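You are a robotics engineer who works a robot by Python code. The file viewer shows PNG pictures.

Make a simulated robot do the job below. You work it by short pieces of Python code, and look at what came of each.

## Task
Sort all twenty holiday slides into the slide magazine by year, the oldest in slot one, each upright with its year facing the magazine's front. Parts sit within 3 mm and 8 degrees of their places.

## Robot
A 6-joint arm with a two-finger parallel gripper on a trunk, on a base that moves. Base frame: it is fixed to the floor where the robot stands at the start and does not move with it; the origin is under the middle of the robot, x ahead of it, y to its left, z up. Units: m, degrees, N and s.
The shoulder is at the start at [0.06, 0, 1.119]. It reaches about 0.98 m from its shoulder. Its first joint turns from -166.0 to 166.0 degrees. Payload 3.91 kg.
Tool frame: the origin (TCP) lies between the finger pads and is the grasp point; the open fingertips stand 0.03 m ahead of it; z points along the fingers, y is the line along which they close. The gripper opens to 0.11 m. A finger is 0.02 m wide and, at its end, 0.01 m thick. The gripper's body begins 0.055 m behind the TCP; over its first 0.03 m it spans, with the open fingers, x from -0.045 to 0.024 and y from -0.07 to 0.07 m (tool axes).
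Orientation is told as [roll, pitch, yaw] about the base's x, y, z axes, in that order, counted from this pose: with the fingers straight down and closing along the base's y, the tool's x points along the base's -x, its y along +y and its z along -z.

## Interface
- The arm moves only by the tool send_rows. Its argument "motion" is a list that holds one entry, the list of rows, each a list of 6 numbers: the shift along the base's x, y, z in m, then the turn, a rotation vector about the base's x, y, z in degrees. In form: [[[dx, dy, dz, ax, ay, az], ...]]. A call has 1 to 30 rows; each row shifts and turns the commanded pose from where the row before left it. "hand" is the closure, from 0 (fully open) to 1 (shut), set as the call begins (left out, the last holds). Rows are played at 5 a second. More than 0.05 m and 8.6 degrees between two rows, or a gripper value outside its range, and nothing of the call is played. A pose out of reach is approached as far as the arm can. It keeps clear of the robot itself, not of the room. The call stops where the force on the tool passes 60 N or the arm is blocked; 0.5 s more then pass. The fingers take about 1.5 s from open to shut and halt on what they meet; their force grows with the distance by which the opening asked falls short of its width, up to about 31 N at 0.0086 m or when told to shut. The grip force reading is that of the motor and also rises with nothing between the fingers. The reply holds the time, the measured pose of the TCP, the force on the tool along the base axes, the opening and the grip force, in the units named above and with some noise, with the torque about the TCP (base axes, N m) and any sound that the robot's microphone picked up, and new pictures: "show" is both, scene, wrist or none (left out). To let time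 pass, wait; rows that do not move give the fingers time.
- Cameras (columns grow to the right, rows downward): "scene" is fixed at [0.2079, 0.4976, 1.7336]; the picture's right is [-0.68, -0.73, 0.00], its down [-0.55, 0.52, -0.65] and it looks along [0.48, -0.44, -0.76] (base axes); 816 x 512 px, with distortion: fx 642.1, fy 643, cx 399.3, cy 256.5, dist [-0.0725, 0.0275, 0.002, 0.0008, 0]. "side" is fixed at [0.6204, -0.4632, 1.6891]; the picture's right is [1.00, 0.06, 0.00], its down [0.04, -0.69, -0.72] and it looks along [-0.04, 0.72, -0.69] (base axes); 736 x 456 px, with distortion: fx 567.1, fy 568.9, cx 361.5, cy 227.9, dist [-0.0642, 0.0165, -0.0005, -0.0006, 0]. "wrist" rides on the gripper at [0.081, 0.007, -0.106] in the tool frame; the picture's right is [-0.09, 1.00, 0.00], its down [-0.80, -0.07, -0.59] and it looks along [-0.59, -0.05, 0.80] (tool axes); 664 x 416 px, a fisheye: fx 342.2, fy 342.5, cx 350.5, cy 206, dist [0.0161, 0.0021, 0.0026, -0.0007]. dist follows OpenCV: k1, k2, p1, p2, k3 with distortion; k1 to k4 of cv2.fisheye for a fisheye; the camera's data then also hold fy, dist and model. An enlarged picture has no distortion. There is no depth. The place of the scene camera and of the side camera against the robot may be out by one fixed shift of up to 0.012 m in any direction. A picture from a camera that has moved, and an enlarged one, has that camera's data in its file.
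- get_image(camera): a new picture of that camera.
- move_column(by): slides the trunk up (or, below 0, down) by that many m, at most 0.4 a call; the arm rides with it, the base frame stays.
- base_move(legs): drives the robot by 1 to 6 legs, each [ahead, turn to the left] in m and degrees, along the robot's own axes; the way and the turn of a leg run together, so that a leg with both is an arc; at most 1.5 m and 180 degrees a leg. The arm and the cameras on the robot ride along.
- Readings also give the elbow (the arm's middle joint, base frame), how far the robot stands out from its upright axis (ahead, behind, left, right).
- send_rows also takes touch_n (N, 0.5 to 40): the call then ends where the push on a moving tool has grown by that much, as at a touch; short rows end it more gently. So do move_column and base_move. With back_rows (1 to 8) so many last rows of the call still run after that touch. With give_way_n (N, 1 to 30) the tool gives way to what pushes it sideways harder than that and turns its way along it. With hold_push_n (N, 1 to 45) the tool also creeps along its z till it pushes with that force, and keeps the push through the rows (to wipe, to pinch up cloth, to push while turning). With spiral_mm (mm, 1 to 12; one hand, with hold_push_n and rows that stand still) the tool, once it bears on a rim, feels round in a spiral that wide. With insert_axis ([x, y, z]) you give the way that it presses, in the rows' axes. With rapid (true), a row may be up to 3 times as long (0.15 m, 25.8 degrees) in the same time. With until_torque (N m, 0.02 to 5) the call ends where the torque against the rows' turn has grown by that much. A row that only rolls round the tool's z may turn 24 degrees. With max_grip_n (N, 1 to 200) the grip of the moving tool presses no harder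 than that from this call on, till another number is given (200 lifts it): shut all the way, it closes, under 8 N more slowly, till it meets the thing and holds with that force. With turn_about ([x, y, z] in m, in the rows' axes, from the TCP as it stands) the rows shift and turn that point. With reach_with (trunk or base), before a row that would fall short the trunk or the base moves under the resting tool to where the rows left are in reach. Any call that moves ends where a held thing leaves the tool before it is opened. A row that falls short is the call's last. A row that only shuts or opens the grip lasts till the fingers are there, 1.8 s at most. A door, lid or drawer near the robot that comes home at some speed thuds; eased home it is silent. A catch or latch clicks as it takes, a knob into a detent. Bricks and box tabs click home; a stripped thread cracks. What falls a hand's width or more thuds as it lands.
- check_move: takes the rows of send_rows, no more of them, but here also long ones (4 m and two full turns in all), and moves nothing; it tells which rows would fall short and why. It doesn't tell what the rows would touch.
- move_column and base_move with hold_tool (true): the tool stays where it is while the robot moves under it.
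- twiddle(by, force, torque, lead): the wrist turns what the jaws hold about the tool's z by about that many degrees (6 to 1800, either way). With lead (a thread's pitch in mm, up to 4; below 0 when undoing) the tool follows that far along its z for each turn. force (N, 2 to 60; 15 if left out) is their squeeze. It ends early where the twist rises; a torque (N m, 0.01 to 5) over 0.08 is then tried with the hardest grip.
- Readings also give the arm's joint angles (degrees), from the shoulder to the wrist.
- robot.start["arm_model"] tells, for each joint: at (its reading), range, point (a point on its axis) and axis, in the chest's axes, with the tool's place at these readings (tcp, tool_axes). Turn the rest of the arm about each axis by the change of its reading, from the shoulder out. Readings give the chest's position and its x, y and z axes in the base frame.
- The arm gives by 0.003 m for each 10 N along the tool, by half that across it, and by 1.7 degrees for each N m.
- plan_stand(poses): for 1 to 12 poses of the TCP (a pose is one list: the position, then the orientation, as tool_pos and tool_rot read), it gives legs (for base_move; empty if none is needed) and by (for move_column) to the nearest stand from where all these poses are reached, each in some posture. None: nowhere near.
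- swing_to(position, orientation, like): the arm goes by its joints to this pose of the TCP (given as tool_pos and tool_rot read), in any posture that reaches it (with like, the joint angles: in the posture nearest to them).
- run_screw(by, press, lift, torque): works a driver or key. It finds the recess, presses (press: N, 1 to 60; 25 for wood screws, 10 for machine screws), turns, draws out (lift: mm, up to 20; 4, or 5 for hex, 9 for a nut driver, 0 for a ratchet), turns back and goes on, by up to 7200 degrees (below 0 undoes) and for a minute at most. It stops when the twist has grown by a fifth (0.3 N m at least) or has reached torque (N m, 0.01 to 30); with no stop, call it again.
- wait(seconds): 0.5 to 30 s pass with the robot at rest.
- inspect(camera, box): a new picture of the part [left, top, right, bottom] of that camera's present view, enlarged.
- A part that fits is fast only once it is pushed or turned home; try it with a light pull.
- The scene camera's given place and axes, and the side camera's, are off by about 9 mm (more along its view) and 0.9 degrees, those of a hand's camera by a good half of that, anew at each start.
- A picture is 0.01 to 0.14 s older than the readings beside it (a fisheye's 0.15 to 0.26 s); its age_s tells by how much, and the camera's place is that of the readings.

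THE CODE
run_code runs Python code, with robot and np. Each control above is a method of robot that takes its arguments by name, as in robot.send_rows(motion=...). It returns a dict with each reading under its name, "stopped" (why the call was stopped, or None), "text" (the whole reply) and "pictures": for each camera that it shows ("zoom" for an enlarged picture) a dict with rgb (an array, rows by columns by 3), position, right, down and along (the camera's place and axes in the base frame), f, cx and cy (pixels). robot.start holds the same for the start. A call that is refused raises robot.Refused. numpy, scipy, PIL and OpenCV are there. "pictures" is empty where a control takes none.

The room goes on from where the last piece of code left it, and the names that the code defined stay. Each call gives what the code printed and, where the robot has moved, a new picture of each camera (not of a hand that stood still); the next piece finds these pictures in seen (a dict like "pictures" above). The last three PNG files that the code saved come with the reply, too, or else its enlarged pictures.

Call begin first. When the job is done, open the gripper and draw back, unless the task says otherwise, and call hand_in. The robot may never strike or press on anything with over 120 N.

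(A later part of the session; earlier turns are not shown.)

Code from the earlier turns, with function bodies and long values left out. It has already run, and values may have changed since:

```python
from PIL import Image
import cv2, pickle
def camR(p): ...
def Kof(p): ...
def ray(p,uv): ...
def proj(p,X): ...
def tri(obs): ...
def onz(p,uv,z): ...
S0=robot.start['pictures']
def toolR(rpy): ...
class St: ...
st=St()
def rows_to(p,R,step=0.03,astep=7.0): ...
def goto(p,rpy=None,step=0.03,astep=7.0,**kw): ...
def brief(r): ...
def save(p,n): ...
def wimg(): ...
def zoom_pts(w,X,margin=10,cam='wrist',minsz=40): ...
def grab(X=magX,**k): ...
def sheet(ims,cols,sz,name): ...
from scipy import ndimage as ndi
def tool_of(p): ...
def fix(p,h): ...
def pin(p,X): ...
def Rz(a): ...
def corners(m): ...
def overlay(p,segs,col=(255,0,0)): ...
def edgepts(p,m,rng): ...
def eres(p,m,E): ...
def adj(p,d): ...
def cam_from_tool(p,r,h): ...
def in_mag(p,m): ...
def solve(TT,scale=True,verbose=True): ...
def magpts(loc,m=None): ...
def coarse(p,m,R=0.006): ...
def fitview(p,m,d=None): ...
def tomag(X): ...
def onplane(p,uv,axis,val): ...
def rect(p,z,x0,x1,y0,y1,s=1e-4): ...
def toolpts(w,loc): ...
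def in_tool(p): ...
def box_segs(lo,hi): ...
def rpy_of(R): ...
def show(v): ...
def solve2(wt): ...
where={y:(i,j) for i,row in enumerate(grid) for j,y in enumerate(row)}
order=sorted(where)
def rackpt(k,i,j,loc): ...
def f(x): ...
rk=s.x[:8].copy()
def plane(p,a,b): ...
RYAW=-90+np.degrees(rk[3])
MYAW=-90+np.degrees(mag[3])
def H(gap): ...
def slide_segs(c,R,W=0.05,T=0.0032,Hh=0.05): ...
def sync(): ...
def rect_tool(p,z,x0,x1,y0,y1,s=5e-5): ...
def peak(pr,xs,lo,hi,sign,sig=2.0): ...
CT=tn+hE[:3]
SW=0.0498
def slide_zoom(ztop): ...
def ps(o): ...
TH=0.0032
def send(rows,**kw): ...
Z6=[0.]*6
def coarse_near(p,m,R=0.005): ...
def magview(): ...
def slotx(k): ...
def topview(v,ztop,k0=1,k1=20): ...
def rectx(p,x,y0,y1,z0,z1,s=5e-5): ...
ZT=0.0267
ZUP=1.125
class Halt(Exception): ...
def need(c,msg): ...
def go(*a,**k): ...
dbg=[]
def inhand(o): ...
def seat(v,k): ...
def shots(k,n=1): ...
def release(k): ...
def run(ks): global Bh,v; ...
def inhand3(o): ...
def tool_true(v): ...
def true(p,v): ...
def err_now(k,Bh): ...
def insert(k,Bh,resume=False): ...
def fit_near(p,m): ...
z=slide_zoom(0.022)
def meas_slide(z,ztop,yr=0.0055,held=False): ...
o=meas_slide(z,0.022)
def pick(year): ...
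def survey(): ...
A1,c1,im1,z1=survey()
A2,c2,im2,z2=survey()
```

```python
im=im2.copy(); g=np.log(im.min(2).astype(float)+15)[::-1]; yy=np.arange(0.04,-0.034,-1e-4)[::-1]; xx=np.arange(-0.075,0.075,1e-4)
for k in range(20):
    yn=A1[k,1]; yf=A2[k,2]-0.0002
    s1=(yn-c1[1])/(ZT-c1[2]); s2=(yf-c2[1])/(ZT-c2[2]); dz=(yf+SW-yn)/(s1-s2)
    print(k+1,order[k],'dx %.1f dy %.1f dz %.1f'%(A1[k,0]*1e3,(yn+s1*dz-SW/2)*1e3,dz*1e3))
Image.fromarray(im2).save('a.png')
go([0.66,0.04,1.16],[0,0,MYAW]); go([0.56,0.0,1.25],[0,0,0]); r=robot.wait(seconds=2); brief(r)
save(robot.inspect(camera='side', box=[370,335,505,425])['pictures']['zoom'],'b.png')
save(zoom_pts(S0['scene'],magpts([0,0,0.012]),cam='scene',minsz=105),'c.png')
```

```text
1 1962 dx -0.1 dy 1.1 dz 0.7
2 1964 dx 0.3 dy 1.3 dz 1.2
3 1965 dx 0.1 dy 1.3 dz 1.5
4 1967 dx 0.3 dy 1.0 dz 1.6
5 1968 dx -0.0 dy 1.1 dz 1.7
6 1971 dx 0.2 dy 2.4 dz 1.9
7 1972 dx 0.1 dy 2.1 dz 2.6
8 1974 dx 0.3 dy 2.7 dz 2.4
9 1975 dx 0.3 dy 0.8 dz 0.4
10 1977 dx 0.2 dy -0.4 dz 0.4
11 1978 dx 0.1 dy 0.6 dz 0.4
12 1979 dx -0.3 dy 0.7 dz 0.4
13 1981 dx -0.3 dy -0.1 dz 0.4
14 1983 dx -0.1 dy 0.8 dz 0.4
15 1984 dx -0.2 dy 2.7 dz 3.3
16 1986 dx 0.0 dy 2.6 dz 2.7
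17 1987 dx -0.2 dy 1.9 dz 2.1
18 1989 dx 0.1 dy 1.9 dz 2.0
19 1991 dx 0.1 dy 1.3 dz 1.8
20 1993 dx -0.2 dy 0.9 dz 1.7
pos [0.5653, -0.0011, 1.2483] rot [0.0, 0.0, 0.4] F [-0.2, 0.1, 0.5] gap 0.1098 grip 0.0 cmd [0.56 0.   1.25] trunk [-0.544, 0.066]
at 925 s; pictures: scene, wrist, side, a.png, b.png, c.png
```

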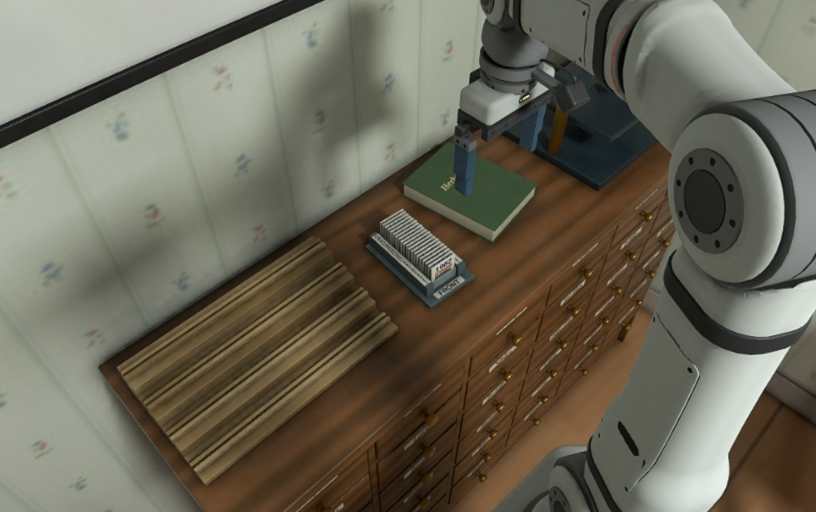

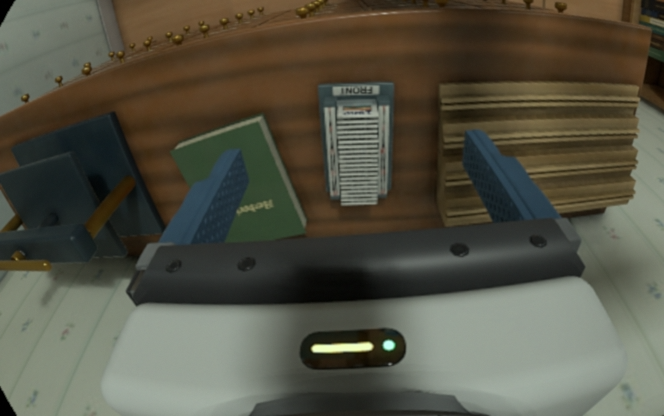

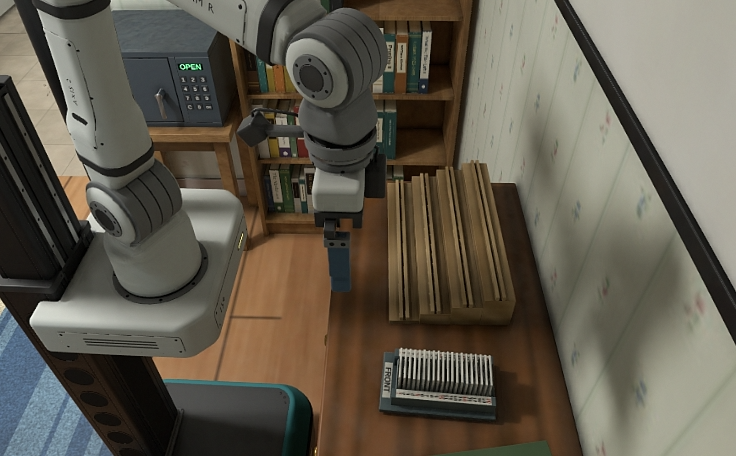

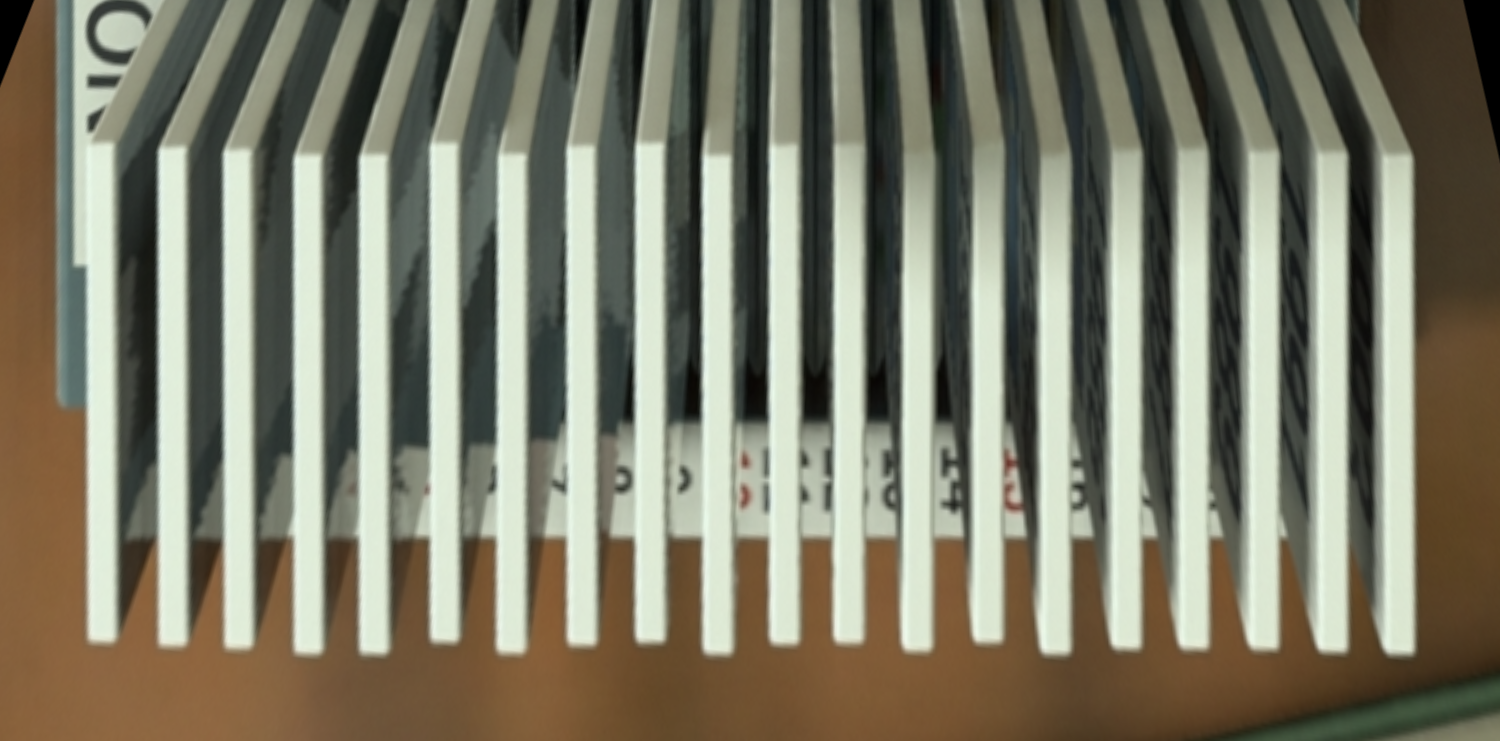

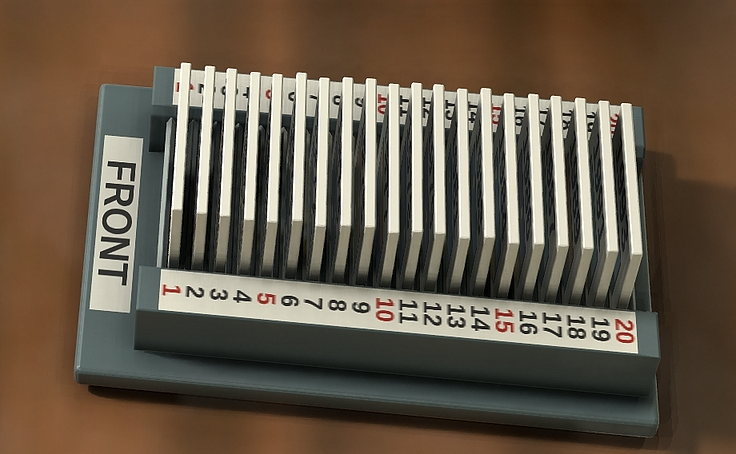

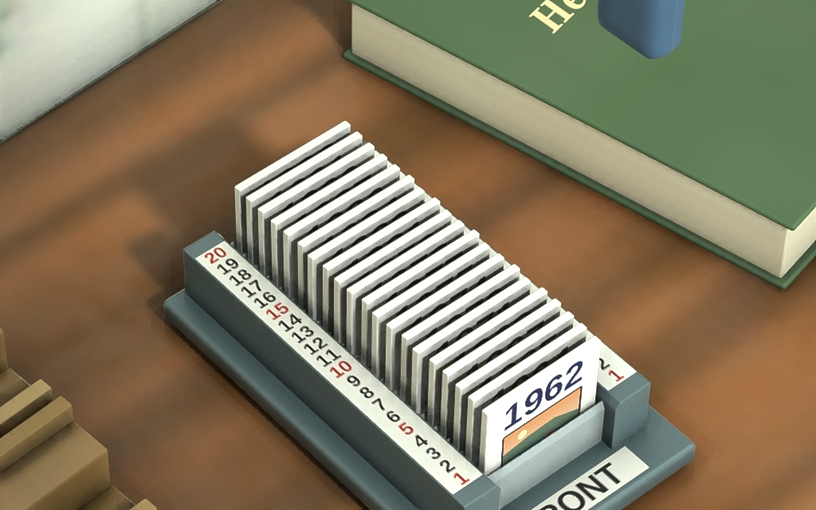

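```python
g=ndi.gaussian_filter(np.log(im1.min(2).astype(float)+15)[::-1],0.5)
print('old near edges',(A1[:,1]*1e3).round(1))
for k in range(20):
    xc=slotx(k+1)+A1[k,0]; pr=g[:,np.abs(xx-xc)<0.0006].mean(1)
    ref=pr[(yy>0.018)&(yy<0.021)].mean(); i=np.where((yy>0.021)&(pr<ref-0.12))[0][0]; yn=yy[i]
    yf=A2[k,2]-0.0002; s1=(yn-c1[1])/(ZT-c1[2]); s2=(yf-c2[1])/(ZT-c2[2]); dz=(yf+SW-yn)/(s1-s2)
    print(k+1,order[k],'edge %.1f dx %.1f dy %.1f dz %.1f'%(yn*1e3,A1[k,0]*1e3,(yn+s1*dz-SW/2)*1e3,dz*1e3))
```

```text
old near edges [25.9 26.  26.  25.6 25.6 27.  26.5 27.1 25.6 24.4 25.4 25.5 24.7 25.6 27.  27.  26.4 26.4 25.9 25.5]
1 1962 edge 25.5 dx -0.1 dy 0.6 dz 0.2
2 1964 edge 25.1 dx 0.3 dy 0.3 dz 0.3
3 1965 edge 24.9 dx 0.1 dy 0.1 dz 0.3
4 1967 edge 24.4 dx 0.3 dy -0.4 dz 0.4
5 1968 edge 24.3 dx -0.0 dy -0.6 dz 0.2
6 1971 edge 25.5 dx 0.2 dy 0.7 dz 0.3
7 1972 edge 24.4 dx 0.1 dy -0.4 dz 0.3
8 1974 edge 25.2 dx 0.3 dy 0.4 dz 0.3
9 1975 edge 25.5 dx 0.3 dy 0.7 dz 0.3
10 1977 edge 24.4 dx 0.2 dy -0.4 dz 0.4
11 1978 edge 25.3 dx 0.1 dy 0.5 dz 0.3
12 1979 edge 25.5 dx -0.3 dy 0.7 dz 0.4
13 1981 edge 24.7 dx -0.3 dy -0.1 dz 0.4
14 1983 edge 25.5 dx -0.1 dy 0.7 dz 0.3
15 1984 edge 24.4 dx -0.2 dy -0.4 dz 0.4
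16 1986 edge 24.9 dx 0.0 dy 0.1 dz 0.4
17 1987 edge 24.9 dx -0.2 dy 0.1 dz 0.4
18 1989 edge 24.8 dx 0.1 dy -0.0 dz 0.3
19 1991 edge 24.6 dx 0.1 dy -0.2 dz 0.4
20 1993 edge 24.4 dx -0.2 dy -0.4 dz 0.5
at 925 s; pictures: none, as the robot has not moved
```

Request:
hand_in()

```text
Handed in.
```

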